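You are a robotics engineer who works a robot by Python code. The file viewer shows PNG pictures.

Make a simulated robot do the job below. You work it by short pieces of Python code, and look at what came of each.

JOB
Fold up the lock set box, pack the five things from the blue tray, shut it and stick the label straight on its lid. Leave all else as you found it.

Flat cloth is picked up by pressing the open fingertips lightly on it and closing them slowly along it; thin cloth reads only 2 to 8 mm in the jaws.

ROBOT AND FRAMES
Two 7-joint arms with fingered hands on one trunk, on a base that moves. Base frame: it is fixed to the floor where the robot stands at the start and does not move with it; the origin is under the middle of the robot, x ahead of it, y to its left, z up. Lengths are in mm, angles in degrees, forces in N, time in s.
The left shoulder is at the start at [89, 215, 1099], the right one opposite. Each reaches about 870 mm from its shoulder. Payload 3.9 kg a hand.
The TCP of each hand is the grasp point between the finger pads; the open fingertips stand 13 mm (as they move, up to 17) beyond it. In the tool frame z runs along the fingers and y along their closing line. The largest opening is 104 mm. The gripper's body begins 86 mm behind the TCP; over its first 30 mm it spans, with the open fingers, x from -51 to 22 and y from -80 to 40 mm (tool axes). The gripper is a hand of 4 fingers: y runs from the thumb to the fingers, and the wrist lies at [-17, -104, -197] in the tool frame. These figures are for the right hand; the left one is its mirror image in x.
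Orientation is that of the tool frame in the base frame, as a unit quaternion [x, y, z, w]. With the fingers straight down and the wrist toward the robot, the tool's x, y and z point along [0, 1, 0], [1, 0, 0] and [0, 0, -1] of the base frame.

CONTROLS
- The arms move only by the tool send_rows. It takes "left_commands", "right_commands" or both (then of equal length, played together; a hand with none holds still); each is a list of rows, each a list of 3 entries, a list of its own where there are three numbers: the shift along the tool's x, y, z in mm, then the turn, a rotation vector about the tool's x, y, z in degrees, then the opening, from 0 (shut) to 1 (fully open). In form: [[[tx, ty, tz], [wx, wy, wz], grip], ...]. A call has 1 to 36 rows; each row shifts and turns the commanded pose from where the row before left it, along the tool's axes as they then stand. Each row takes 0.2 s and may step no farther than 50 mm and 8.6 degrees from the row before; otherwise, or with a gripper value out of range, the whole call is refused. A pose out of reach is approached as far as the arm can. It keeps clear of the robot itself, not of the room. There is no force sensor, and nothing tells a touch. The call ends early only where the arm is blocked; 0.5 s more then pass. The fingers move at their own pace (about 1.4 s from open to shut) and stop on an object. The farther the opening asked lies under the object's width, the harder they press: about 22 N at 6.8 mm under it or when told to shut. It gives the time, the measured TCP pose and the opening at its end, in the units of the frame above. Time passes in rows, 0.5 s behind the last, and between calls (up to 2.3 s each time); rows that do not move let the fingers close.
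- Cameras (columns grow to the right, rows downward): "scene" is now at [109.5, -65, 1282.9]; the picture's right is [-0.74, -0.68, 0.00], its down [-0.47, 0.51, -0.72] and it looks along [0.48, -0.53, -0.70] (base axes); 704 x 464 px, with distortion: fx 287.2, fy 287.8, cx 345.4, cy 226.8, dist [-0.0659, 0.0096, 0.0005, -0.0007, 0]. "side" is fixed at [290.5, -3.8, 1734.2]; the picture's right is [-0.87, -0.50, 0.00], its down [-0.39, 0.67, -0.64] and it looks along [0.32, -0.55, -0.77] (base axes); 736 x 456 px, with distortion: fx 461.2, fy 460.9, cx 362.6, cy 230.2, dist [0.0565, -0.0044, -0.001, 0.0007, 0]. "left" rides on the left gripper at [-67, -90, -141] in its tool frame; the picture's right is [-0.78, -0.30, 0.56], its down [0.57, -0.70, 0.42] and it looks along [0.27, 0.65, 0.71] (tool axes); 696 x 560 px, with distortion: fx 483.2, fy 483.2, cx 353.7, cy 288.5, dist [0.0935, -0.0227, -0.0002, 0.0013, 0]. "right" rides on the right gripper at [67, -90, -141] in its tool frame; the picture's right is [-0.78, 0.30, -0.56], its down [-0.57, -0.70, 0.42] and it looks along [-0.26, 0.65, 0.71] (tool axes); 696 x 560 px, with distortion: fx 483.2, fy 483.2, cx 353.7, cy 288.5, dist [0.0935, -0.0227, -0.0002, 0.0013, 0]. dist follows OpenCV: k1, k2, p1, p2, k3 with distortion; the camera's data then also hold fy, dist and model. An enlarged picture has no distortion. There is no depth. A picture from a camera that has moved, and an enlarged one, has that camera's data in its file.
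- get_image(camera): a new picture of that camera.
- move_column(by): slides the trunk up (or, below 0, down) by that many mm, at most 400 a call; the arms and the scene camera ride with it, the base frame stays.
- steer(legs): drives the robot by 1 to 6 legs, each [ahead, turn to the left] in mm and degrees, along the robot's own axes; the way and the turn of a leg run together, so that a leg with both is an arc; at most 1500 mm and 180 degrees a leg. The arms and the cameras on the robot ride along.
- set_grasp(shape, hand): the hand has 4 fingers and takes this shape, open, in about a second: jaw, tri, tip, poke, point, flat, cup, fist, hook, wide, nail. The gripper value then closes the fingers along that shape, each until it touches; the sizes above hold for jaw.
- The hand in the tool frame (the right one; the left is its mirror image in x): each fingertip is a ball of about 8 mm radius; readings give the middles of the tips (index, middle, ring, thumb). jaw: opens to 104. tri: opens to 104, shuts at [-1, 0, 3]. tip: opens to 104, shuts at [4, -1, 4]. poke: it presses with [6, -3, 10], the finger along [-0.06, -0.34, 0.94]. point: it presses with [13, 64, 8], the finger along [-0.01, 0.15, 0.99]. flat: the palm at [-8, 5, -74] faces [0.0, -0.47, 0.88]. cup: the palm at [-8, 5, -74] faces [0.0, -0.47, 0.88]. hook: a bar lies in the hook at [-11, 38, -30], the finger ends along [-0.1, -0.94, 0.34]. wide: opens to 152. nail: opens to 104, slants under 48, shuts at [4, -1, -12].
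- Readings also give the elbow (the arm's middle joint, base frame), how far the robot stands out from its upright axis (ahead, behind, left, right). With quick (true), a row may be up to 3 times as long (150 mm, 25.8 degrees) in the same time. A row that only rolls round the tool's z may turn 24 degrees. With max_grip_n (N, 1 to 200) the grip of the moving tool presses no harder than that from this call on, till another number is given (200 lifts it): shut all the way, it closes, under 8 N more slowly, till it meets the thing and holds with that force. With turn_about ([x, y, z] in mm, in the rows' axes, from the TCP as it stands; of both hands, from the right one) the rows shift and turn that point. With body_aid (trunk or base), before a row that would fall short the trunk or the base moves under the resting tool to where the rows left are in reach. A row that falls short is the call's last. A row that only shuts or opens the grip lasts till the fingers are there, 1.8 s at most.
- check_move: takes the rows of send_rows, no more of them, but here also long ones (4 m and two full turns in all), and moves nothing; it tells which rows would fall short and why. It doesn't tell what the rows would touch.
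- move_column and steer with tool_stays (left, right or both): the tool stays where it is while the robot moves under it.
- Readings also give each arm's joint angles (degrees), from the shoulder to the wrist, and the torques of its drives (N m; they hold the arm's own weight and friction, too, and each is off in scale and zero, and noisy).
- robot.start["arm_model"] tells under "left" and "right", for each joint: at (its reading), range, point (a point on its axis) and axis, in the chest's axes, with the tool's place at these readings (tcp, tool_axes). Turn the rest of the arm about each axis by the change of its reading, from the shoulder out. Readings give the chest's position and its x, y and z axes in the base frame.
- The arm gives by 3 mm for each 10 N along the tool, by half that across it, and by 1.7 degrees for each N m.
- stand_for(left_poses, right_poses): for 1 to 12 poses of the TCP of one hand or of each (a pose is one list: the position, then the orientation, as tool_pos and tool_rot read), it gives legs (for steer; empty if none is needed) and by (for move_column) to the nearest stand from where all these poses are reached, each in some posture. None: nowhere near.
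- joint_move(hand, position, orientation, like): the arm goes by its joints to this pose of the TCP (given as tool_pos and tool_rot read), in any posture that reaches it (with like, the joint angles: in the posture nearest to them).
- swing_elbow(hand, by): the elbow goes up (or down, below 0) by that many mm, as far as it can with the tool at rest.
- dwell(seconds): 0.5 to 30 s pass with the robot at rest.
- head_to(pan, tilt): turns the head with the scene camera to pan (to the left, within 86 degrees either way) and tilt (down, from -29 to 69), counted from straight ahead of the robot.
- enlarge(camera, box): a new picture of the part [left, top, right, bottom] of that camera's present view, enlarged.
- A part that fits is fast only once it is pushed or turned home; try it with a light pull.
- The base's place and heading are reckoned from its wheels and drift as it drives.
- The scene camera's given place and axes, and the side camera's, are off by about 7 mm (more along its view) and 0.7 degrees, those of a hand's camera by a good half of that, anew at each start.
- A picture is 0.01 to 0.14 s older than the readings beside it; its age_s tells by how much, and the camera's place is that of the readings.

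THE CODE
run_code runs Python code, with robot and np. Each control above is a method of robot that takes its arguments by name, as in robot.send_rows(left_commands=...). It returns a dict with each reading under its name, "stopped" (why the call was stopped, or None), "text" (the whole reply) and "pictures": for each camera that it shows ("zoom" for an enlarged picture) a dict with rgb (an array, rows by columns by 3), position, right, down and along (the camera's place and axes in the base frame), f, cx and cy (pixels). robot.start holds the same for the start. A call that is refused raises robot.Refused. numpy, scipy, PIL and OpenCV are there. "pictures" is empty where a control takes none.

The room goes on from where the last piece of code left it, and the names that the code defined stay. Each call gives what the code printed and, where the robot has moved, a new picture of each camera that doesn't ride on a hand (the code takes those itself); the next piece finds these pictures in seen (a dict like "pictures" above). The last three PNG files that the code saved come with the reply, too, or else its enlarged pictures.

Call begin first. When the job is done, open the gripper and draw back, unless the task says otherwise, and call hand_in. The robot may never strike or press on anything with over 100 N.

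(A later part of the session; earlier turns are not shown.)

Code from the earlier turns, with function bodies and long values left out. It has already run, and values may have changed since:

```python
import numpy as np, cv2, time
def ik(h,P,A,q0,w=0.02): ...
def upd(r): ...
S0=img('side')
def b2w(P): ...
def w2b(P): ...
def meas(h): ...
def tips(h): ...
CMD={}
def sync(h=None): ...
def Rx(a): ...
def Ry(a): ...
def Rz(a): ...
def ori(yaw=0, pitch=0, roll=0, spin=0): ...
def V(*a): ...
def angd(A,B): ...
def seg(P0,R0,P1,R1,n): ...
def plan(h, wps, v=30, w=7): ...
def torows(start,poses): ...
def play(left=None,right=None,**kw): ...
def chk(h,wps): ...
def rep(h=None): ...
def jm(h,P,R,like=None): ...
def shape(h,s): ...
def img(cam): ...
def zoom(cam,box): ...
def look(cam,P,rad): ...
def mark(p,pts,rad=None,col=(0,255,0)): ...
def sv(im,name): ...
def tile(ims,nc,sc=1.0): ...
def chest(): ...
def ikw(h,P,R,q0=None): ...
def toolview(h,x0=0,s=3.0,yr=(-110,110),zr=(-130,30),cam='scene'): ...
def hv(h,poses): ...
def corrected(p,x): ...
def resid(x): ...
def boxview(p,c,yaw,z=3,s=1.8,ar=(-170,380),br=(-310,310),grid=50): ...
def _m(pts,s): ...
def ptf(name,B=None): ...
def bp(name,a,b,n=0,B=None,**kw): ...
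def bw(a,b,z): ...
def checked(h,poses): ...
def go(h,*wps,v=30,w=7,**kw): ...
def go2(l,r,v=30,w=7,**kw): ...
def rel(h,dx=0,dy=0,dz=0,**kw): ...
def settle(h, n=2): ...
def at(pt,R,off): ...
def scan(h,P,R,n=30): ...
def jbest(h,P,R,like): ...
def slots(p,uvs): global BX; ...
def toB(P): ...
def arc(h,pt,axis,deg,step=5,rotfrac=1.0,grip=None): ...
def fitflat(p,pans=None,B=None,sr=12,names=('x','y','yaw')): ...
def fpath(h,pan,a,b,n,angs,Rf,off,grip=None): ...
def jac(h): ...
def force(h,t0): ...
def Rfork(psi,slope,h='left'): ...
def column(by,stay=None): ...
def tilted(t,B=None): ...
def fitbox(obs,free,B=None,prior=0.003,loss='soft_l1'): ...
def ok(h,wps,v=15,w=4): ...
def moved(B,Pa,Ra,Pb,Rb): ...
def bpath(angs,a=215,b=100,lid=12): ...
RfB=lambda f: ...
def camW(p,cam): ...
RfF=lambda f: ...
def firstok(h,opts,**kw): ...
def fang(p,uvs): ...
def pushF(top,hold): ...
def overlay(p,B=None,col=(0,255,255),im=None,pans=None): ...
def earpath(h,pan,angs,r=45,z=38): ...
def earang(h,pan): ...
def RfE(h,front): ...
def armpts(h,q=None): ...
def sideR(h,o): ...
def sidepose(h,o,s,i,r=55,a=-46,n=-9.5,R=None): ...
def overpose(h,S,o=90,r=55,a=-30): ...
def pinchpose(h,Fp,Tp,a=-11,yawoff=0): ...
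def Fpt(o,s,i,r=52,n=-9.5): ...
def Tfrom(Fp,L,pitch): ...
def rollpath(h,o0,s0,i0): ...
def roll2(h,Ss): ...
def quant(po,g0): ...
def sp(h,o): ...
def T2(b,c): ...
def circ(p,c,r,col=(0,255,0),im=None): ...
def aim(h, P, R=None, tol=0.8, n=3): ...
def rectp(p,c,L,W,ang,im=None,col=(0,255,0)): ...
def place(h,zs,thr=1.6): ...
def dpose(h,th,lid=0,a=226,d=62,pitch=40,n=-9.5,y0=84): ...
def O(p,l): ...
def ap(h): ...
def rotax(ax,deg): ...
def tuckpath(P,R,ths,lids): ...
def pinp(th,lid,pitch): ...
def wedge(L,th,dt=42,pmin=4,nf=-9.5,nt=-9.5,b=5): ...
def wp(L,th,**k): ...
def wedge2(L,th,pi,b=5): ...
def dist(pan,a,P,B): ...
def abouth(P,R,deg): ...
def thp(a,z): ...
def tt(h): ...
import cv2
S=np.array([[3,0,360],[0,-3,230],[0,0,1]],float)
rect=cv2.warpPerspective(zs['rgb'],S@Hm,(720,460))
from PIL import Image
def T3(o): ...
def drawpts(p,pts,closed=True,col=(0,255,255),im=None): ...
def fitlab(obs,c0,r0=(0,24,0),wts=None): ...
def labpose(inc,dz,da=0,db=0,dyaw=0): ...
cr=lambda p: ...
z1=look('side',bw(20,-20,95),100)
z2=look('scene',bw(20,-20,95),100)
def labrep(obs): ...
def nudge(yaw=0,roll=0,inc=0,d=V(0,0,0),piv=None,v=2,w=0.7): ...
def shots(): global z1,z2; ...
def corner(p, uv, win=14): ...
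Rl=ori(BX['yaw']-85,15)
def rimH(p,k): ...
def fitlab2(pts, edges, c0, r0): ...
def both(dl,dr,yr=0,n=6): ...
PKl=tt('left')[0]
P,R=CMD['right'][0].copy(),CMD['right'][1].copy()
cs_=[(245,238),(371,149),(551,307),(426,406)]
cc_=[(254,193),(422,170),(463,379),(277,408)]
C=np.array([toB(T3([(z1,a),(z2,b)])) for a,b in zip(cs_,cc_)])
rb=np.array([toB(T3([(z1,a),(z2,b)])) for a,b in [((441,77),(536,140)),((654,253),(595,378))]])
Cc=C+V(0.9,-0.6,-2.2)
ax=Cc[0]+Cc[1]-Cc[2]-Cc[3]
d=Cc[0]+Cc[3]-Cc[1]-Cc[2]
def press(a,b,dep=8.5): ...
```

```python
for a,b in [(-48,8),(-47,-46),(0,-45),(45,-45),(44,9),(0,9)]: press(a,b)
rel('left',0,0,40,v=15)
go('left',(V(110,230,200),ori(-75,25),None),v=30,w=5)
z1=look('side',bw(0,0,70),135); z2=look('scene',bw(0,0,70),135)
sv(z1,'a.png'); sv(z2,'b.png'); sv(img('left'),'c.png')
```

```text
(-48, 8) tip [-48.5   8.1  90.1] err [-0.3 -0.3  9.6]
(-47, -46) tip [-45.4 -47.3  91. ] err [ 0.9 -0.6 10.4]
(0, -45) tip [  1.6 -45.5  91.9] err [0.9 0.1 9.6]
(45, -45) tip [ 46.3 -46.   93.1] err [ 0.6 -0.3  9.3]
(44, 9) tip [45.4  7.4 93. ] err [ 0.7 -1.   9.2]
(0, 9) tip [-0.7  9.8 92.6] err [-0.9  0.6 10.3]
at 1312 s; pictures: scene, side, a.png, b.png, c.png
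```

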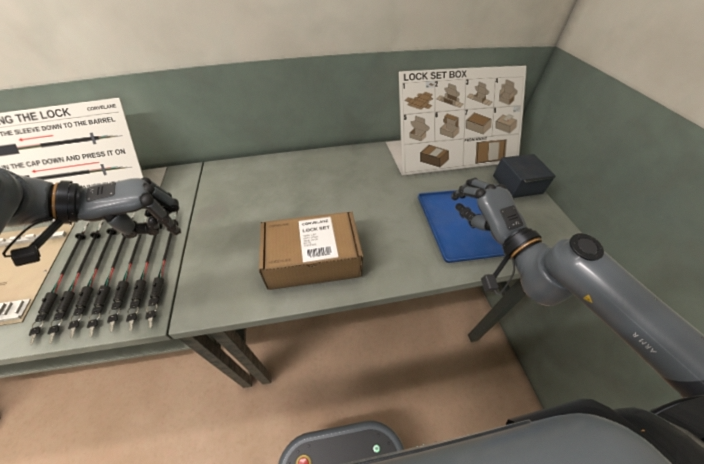

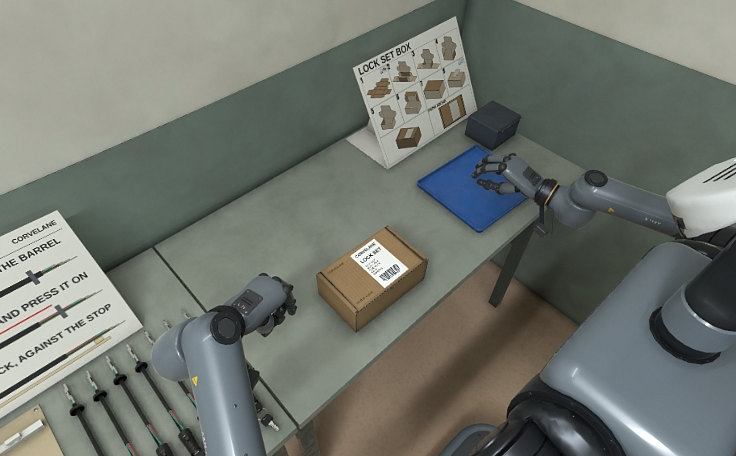

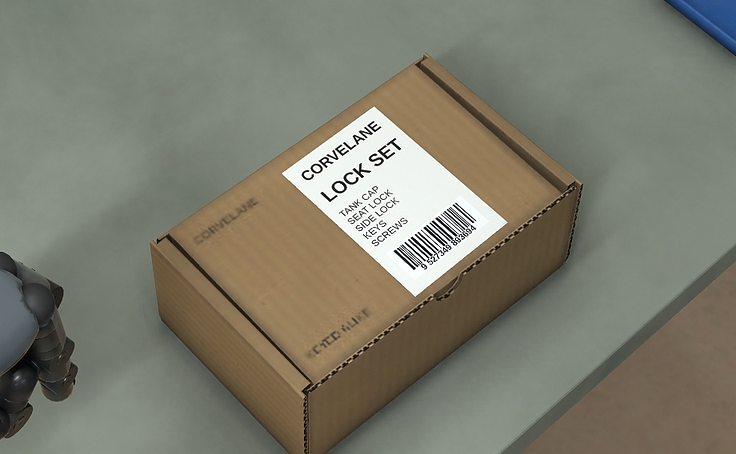

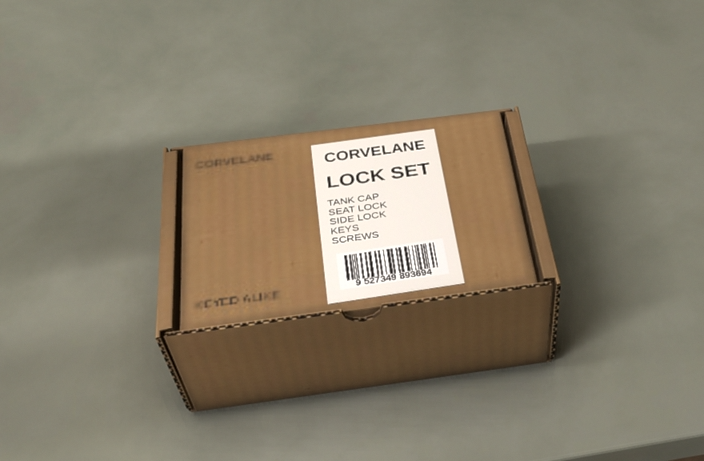

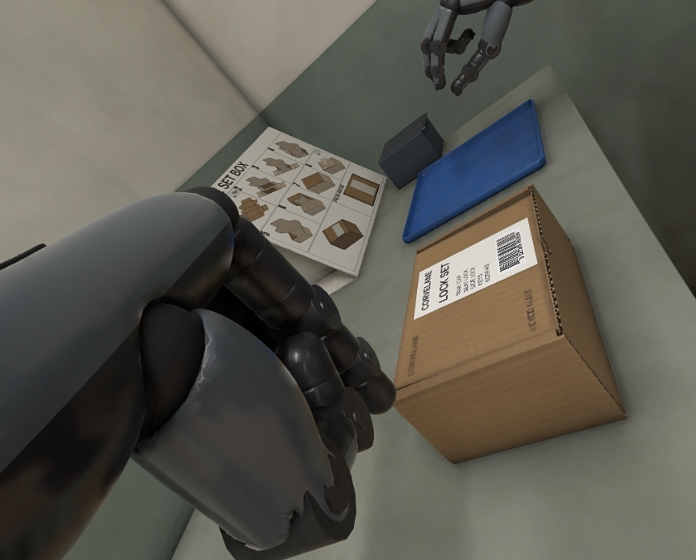

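```python
Hs=cv2.getPerspectiveTransform(np.float32([(150,242),(426,54),(583,184),(304,398)]),np.float32([(-110,68),(110,68),(110,-68),(-110,-68)]))
q=cv2.perspectiveTransform(np.float32([[(281,173),(375,106),(508,222),(416,297)]]),Hs)[0]; print(np.round(q,1),q.mean(0))
rect2=cv2.warpPerspective(z1['rgb'],S@Hs,(720,460))
Image.fromarray(np.hstack([rect,rect2])).save('a.png')
sv(zoom('left',[405,270,485,335]),'b.png')
now=img('side'); ref=S0['rgb'] if isinstance(S0,dict) else S0
Image.fromarray(np.vstack([ref,now['rgb']])).save('c.png')
```

```text
[[-20.4  56.4]
 [ 56.9  57.7]
 [ 56.5 -58.2]
 [-19.8 -60.7]] [18.3 -1.2]
at 1312 s; pictures: a.png, b.png, c.png
```

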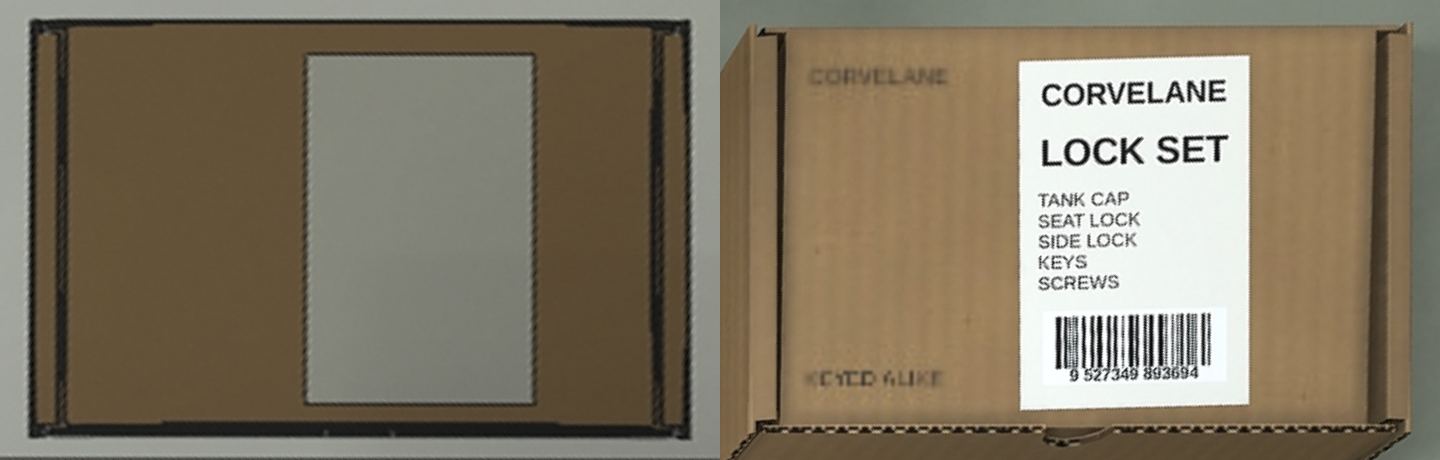

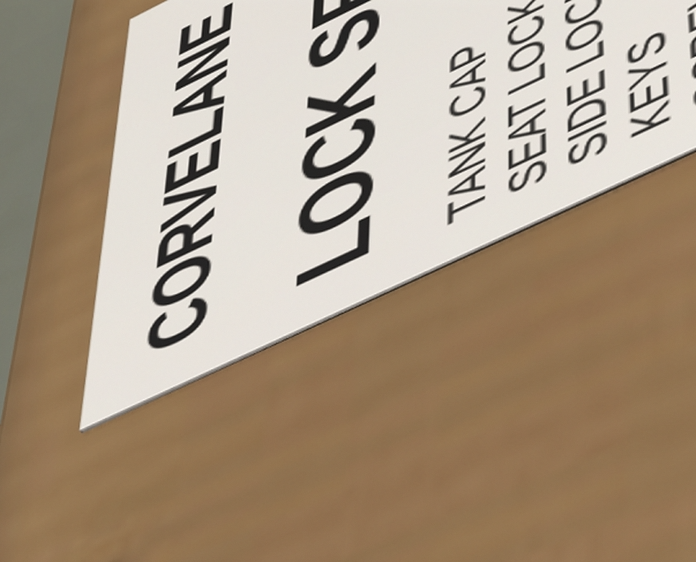

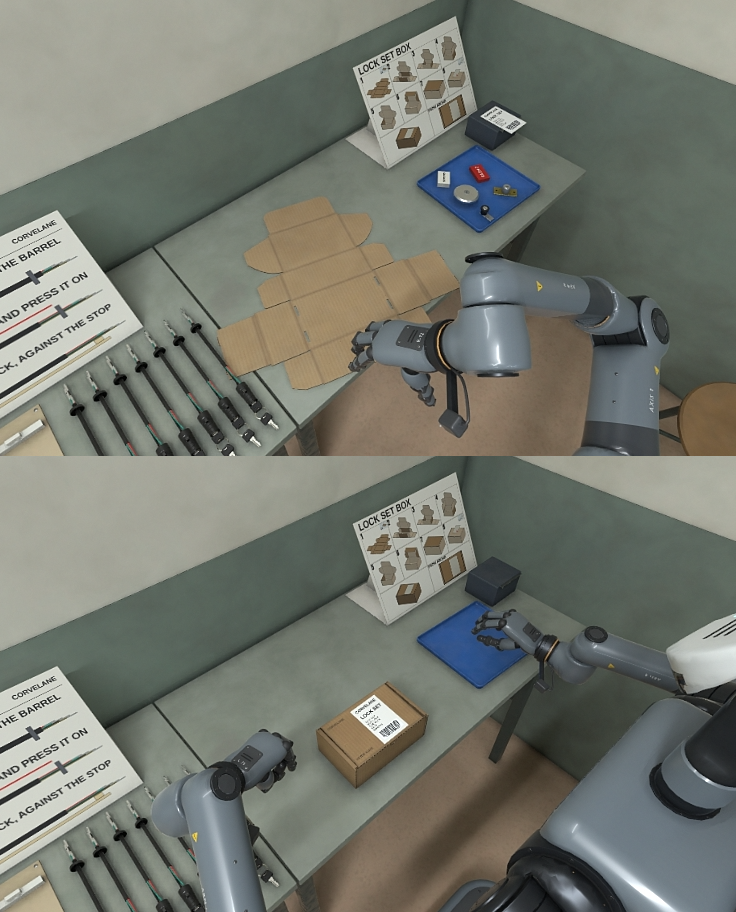

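```python
sv(zoom('left',[480,225,570,300]),'a.png')
rel('left',-10,40,70,v=25); rel('right',0,-20,70,v=25)
shape('left','jaw'); shape('right','jaw')
go('right',(None,None,1.0),max_grip_n=200)
firstok('left',[[(V(20,330,290),ori(-55,25),1.0)],[(V(60,330,290),ori(-65,25),1.0)]],v=25,w=5)
firstok('right',[[(V(40,-430,280),ori(10,50),1.0)],[(V(80,-430,280),ori(15,50),1.0)]],v=25,w=5)
upd(robot.dwell(seconds=10))
rep('left'); rep('right')
z1=look('side',bw(0,0,60),150); sv(z1,'b.png')
now=img('side')
Image.fromarray(np.hstack([cv2.resize(ref[290:456,30:310],None,fx=2,fy=2),cv2.resize(now['rgb'][290:456,30:310],None,fx=2,fy=2)])).save('c.png')
```

```text
option 0
option 0
left tcp [ 19.9 330.2 292.4] err [-0.1  0.2  2.4] ang 0.4 gap 94.7 q [-22, 62, 46, 128, 119, -72, -36]
right tcp [  38.6 -429.9  280.8] err [-1.4  0.1  0.8] ang 0.1 gap 102.7 q [-67, 62, 57, 137, 142, -4, -58]
at 1333 s; pictures: scene, side, a.png, b.png, c.png
```

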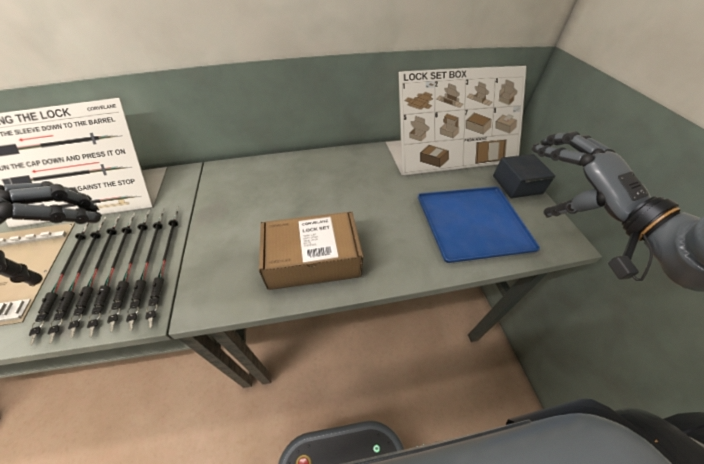

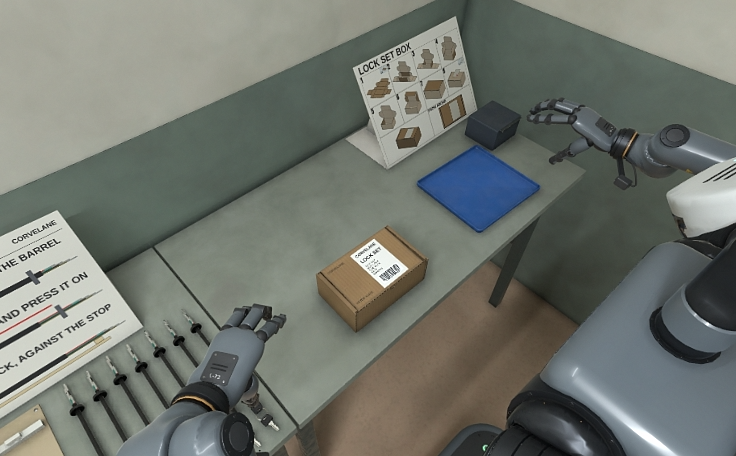

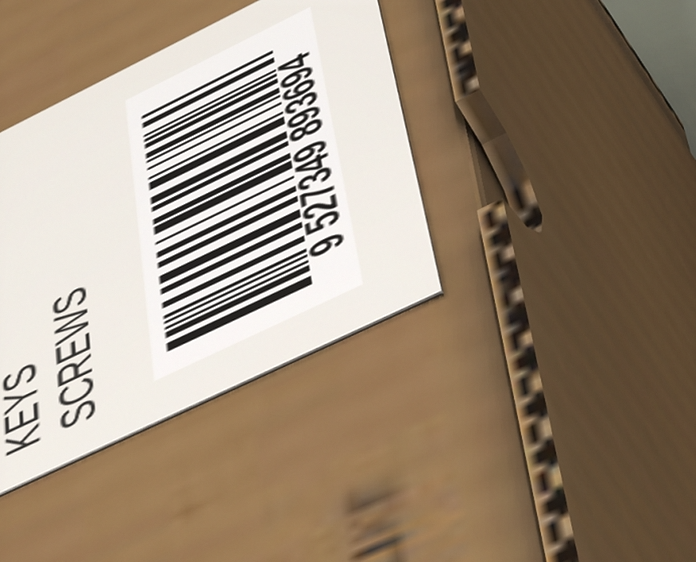

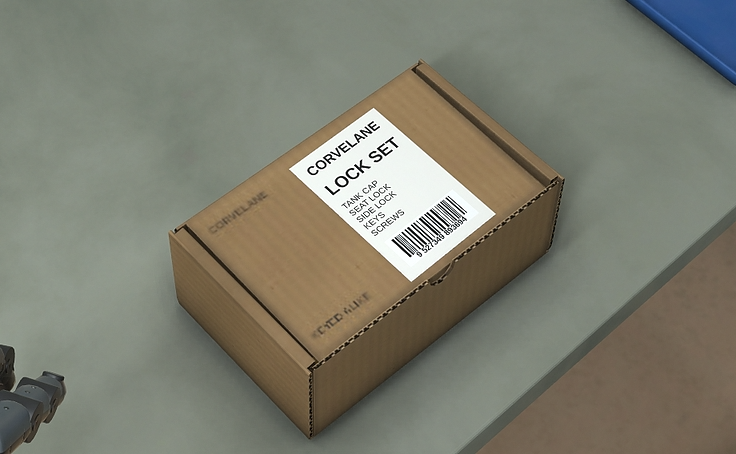

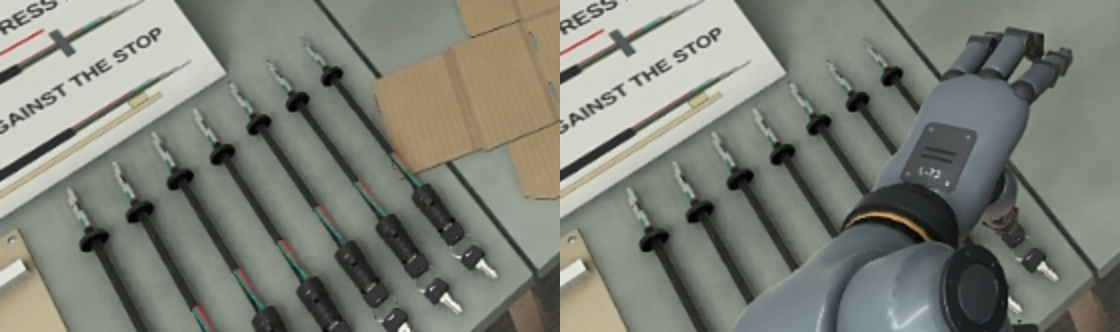

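Request:
hand_in()

```text
Handed in.
```

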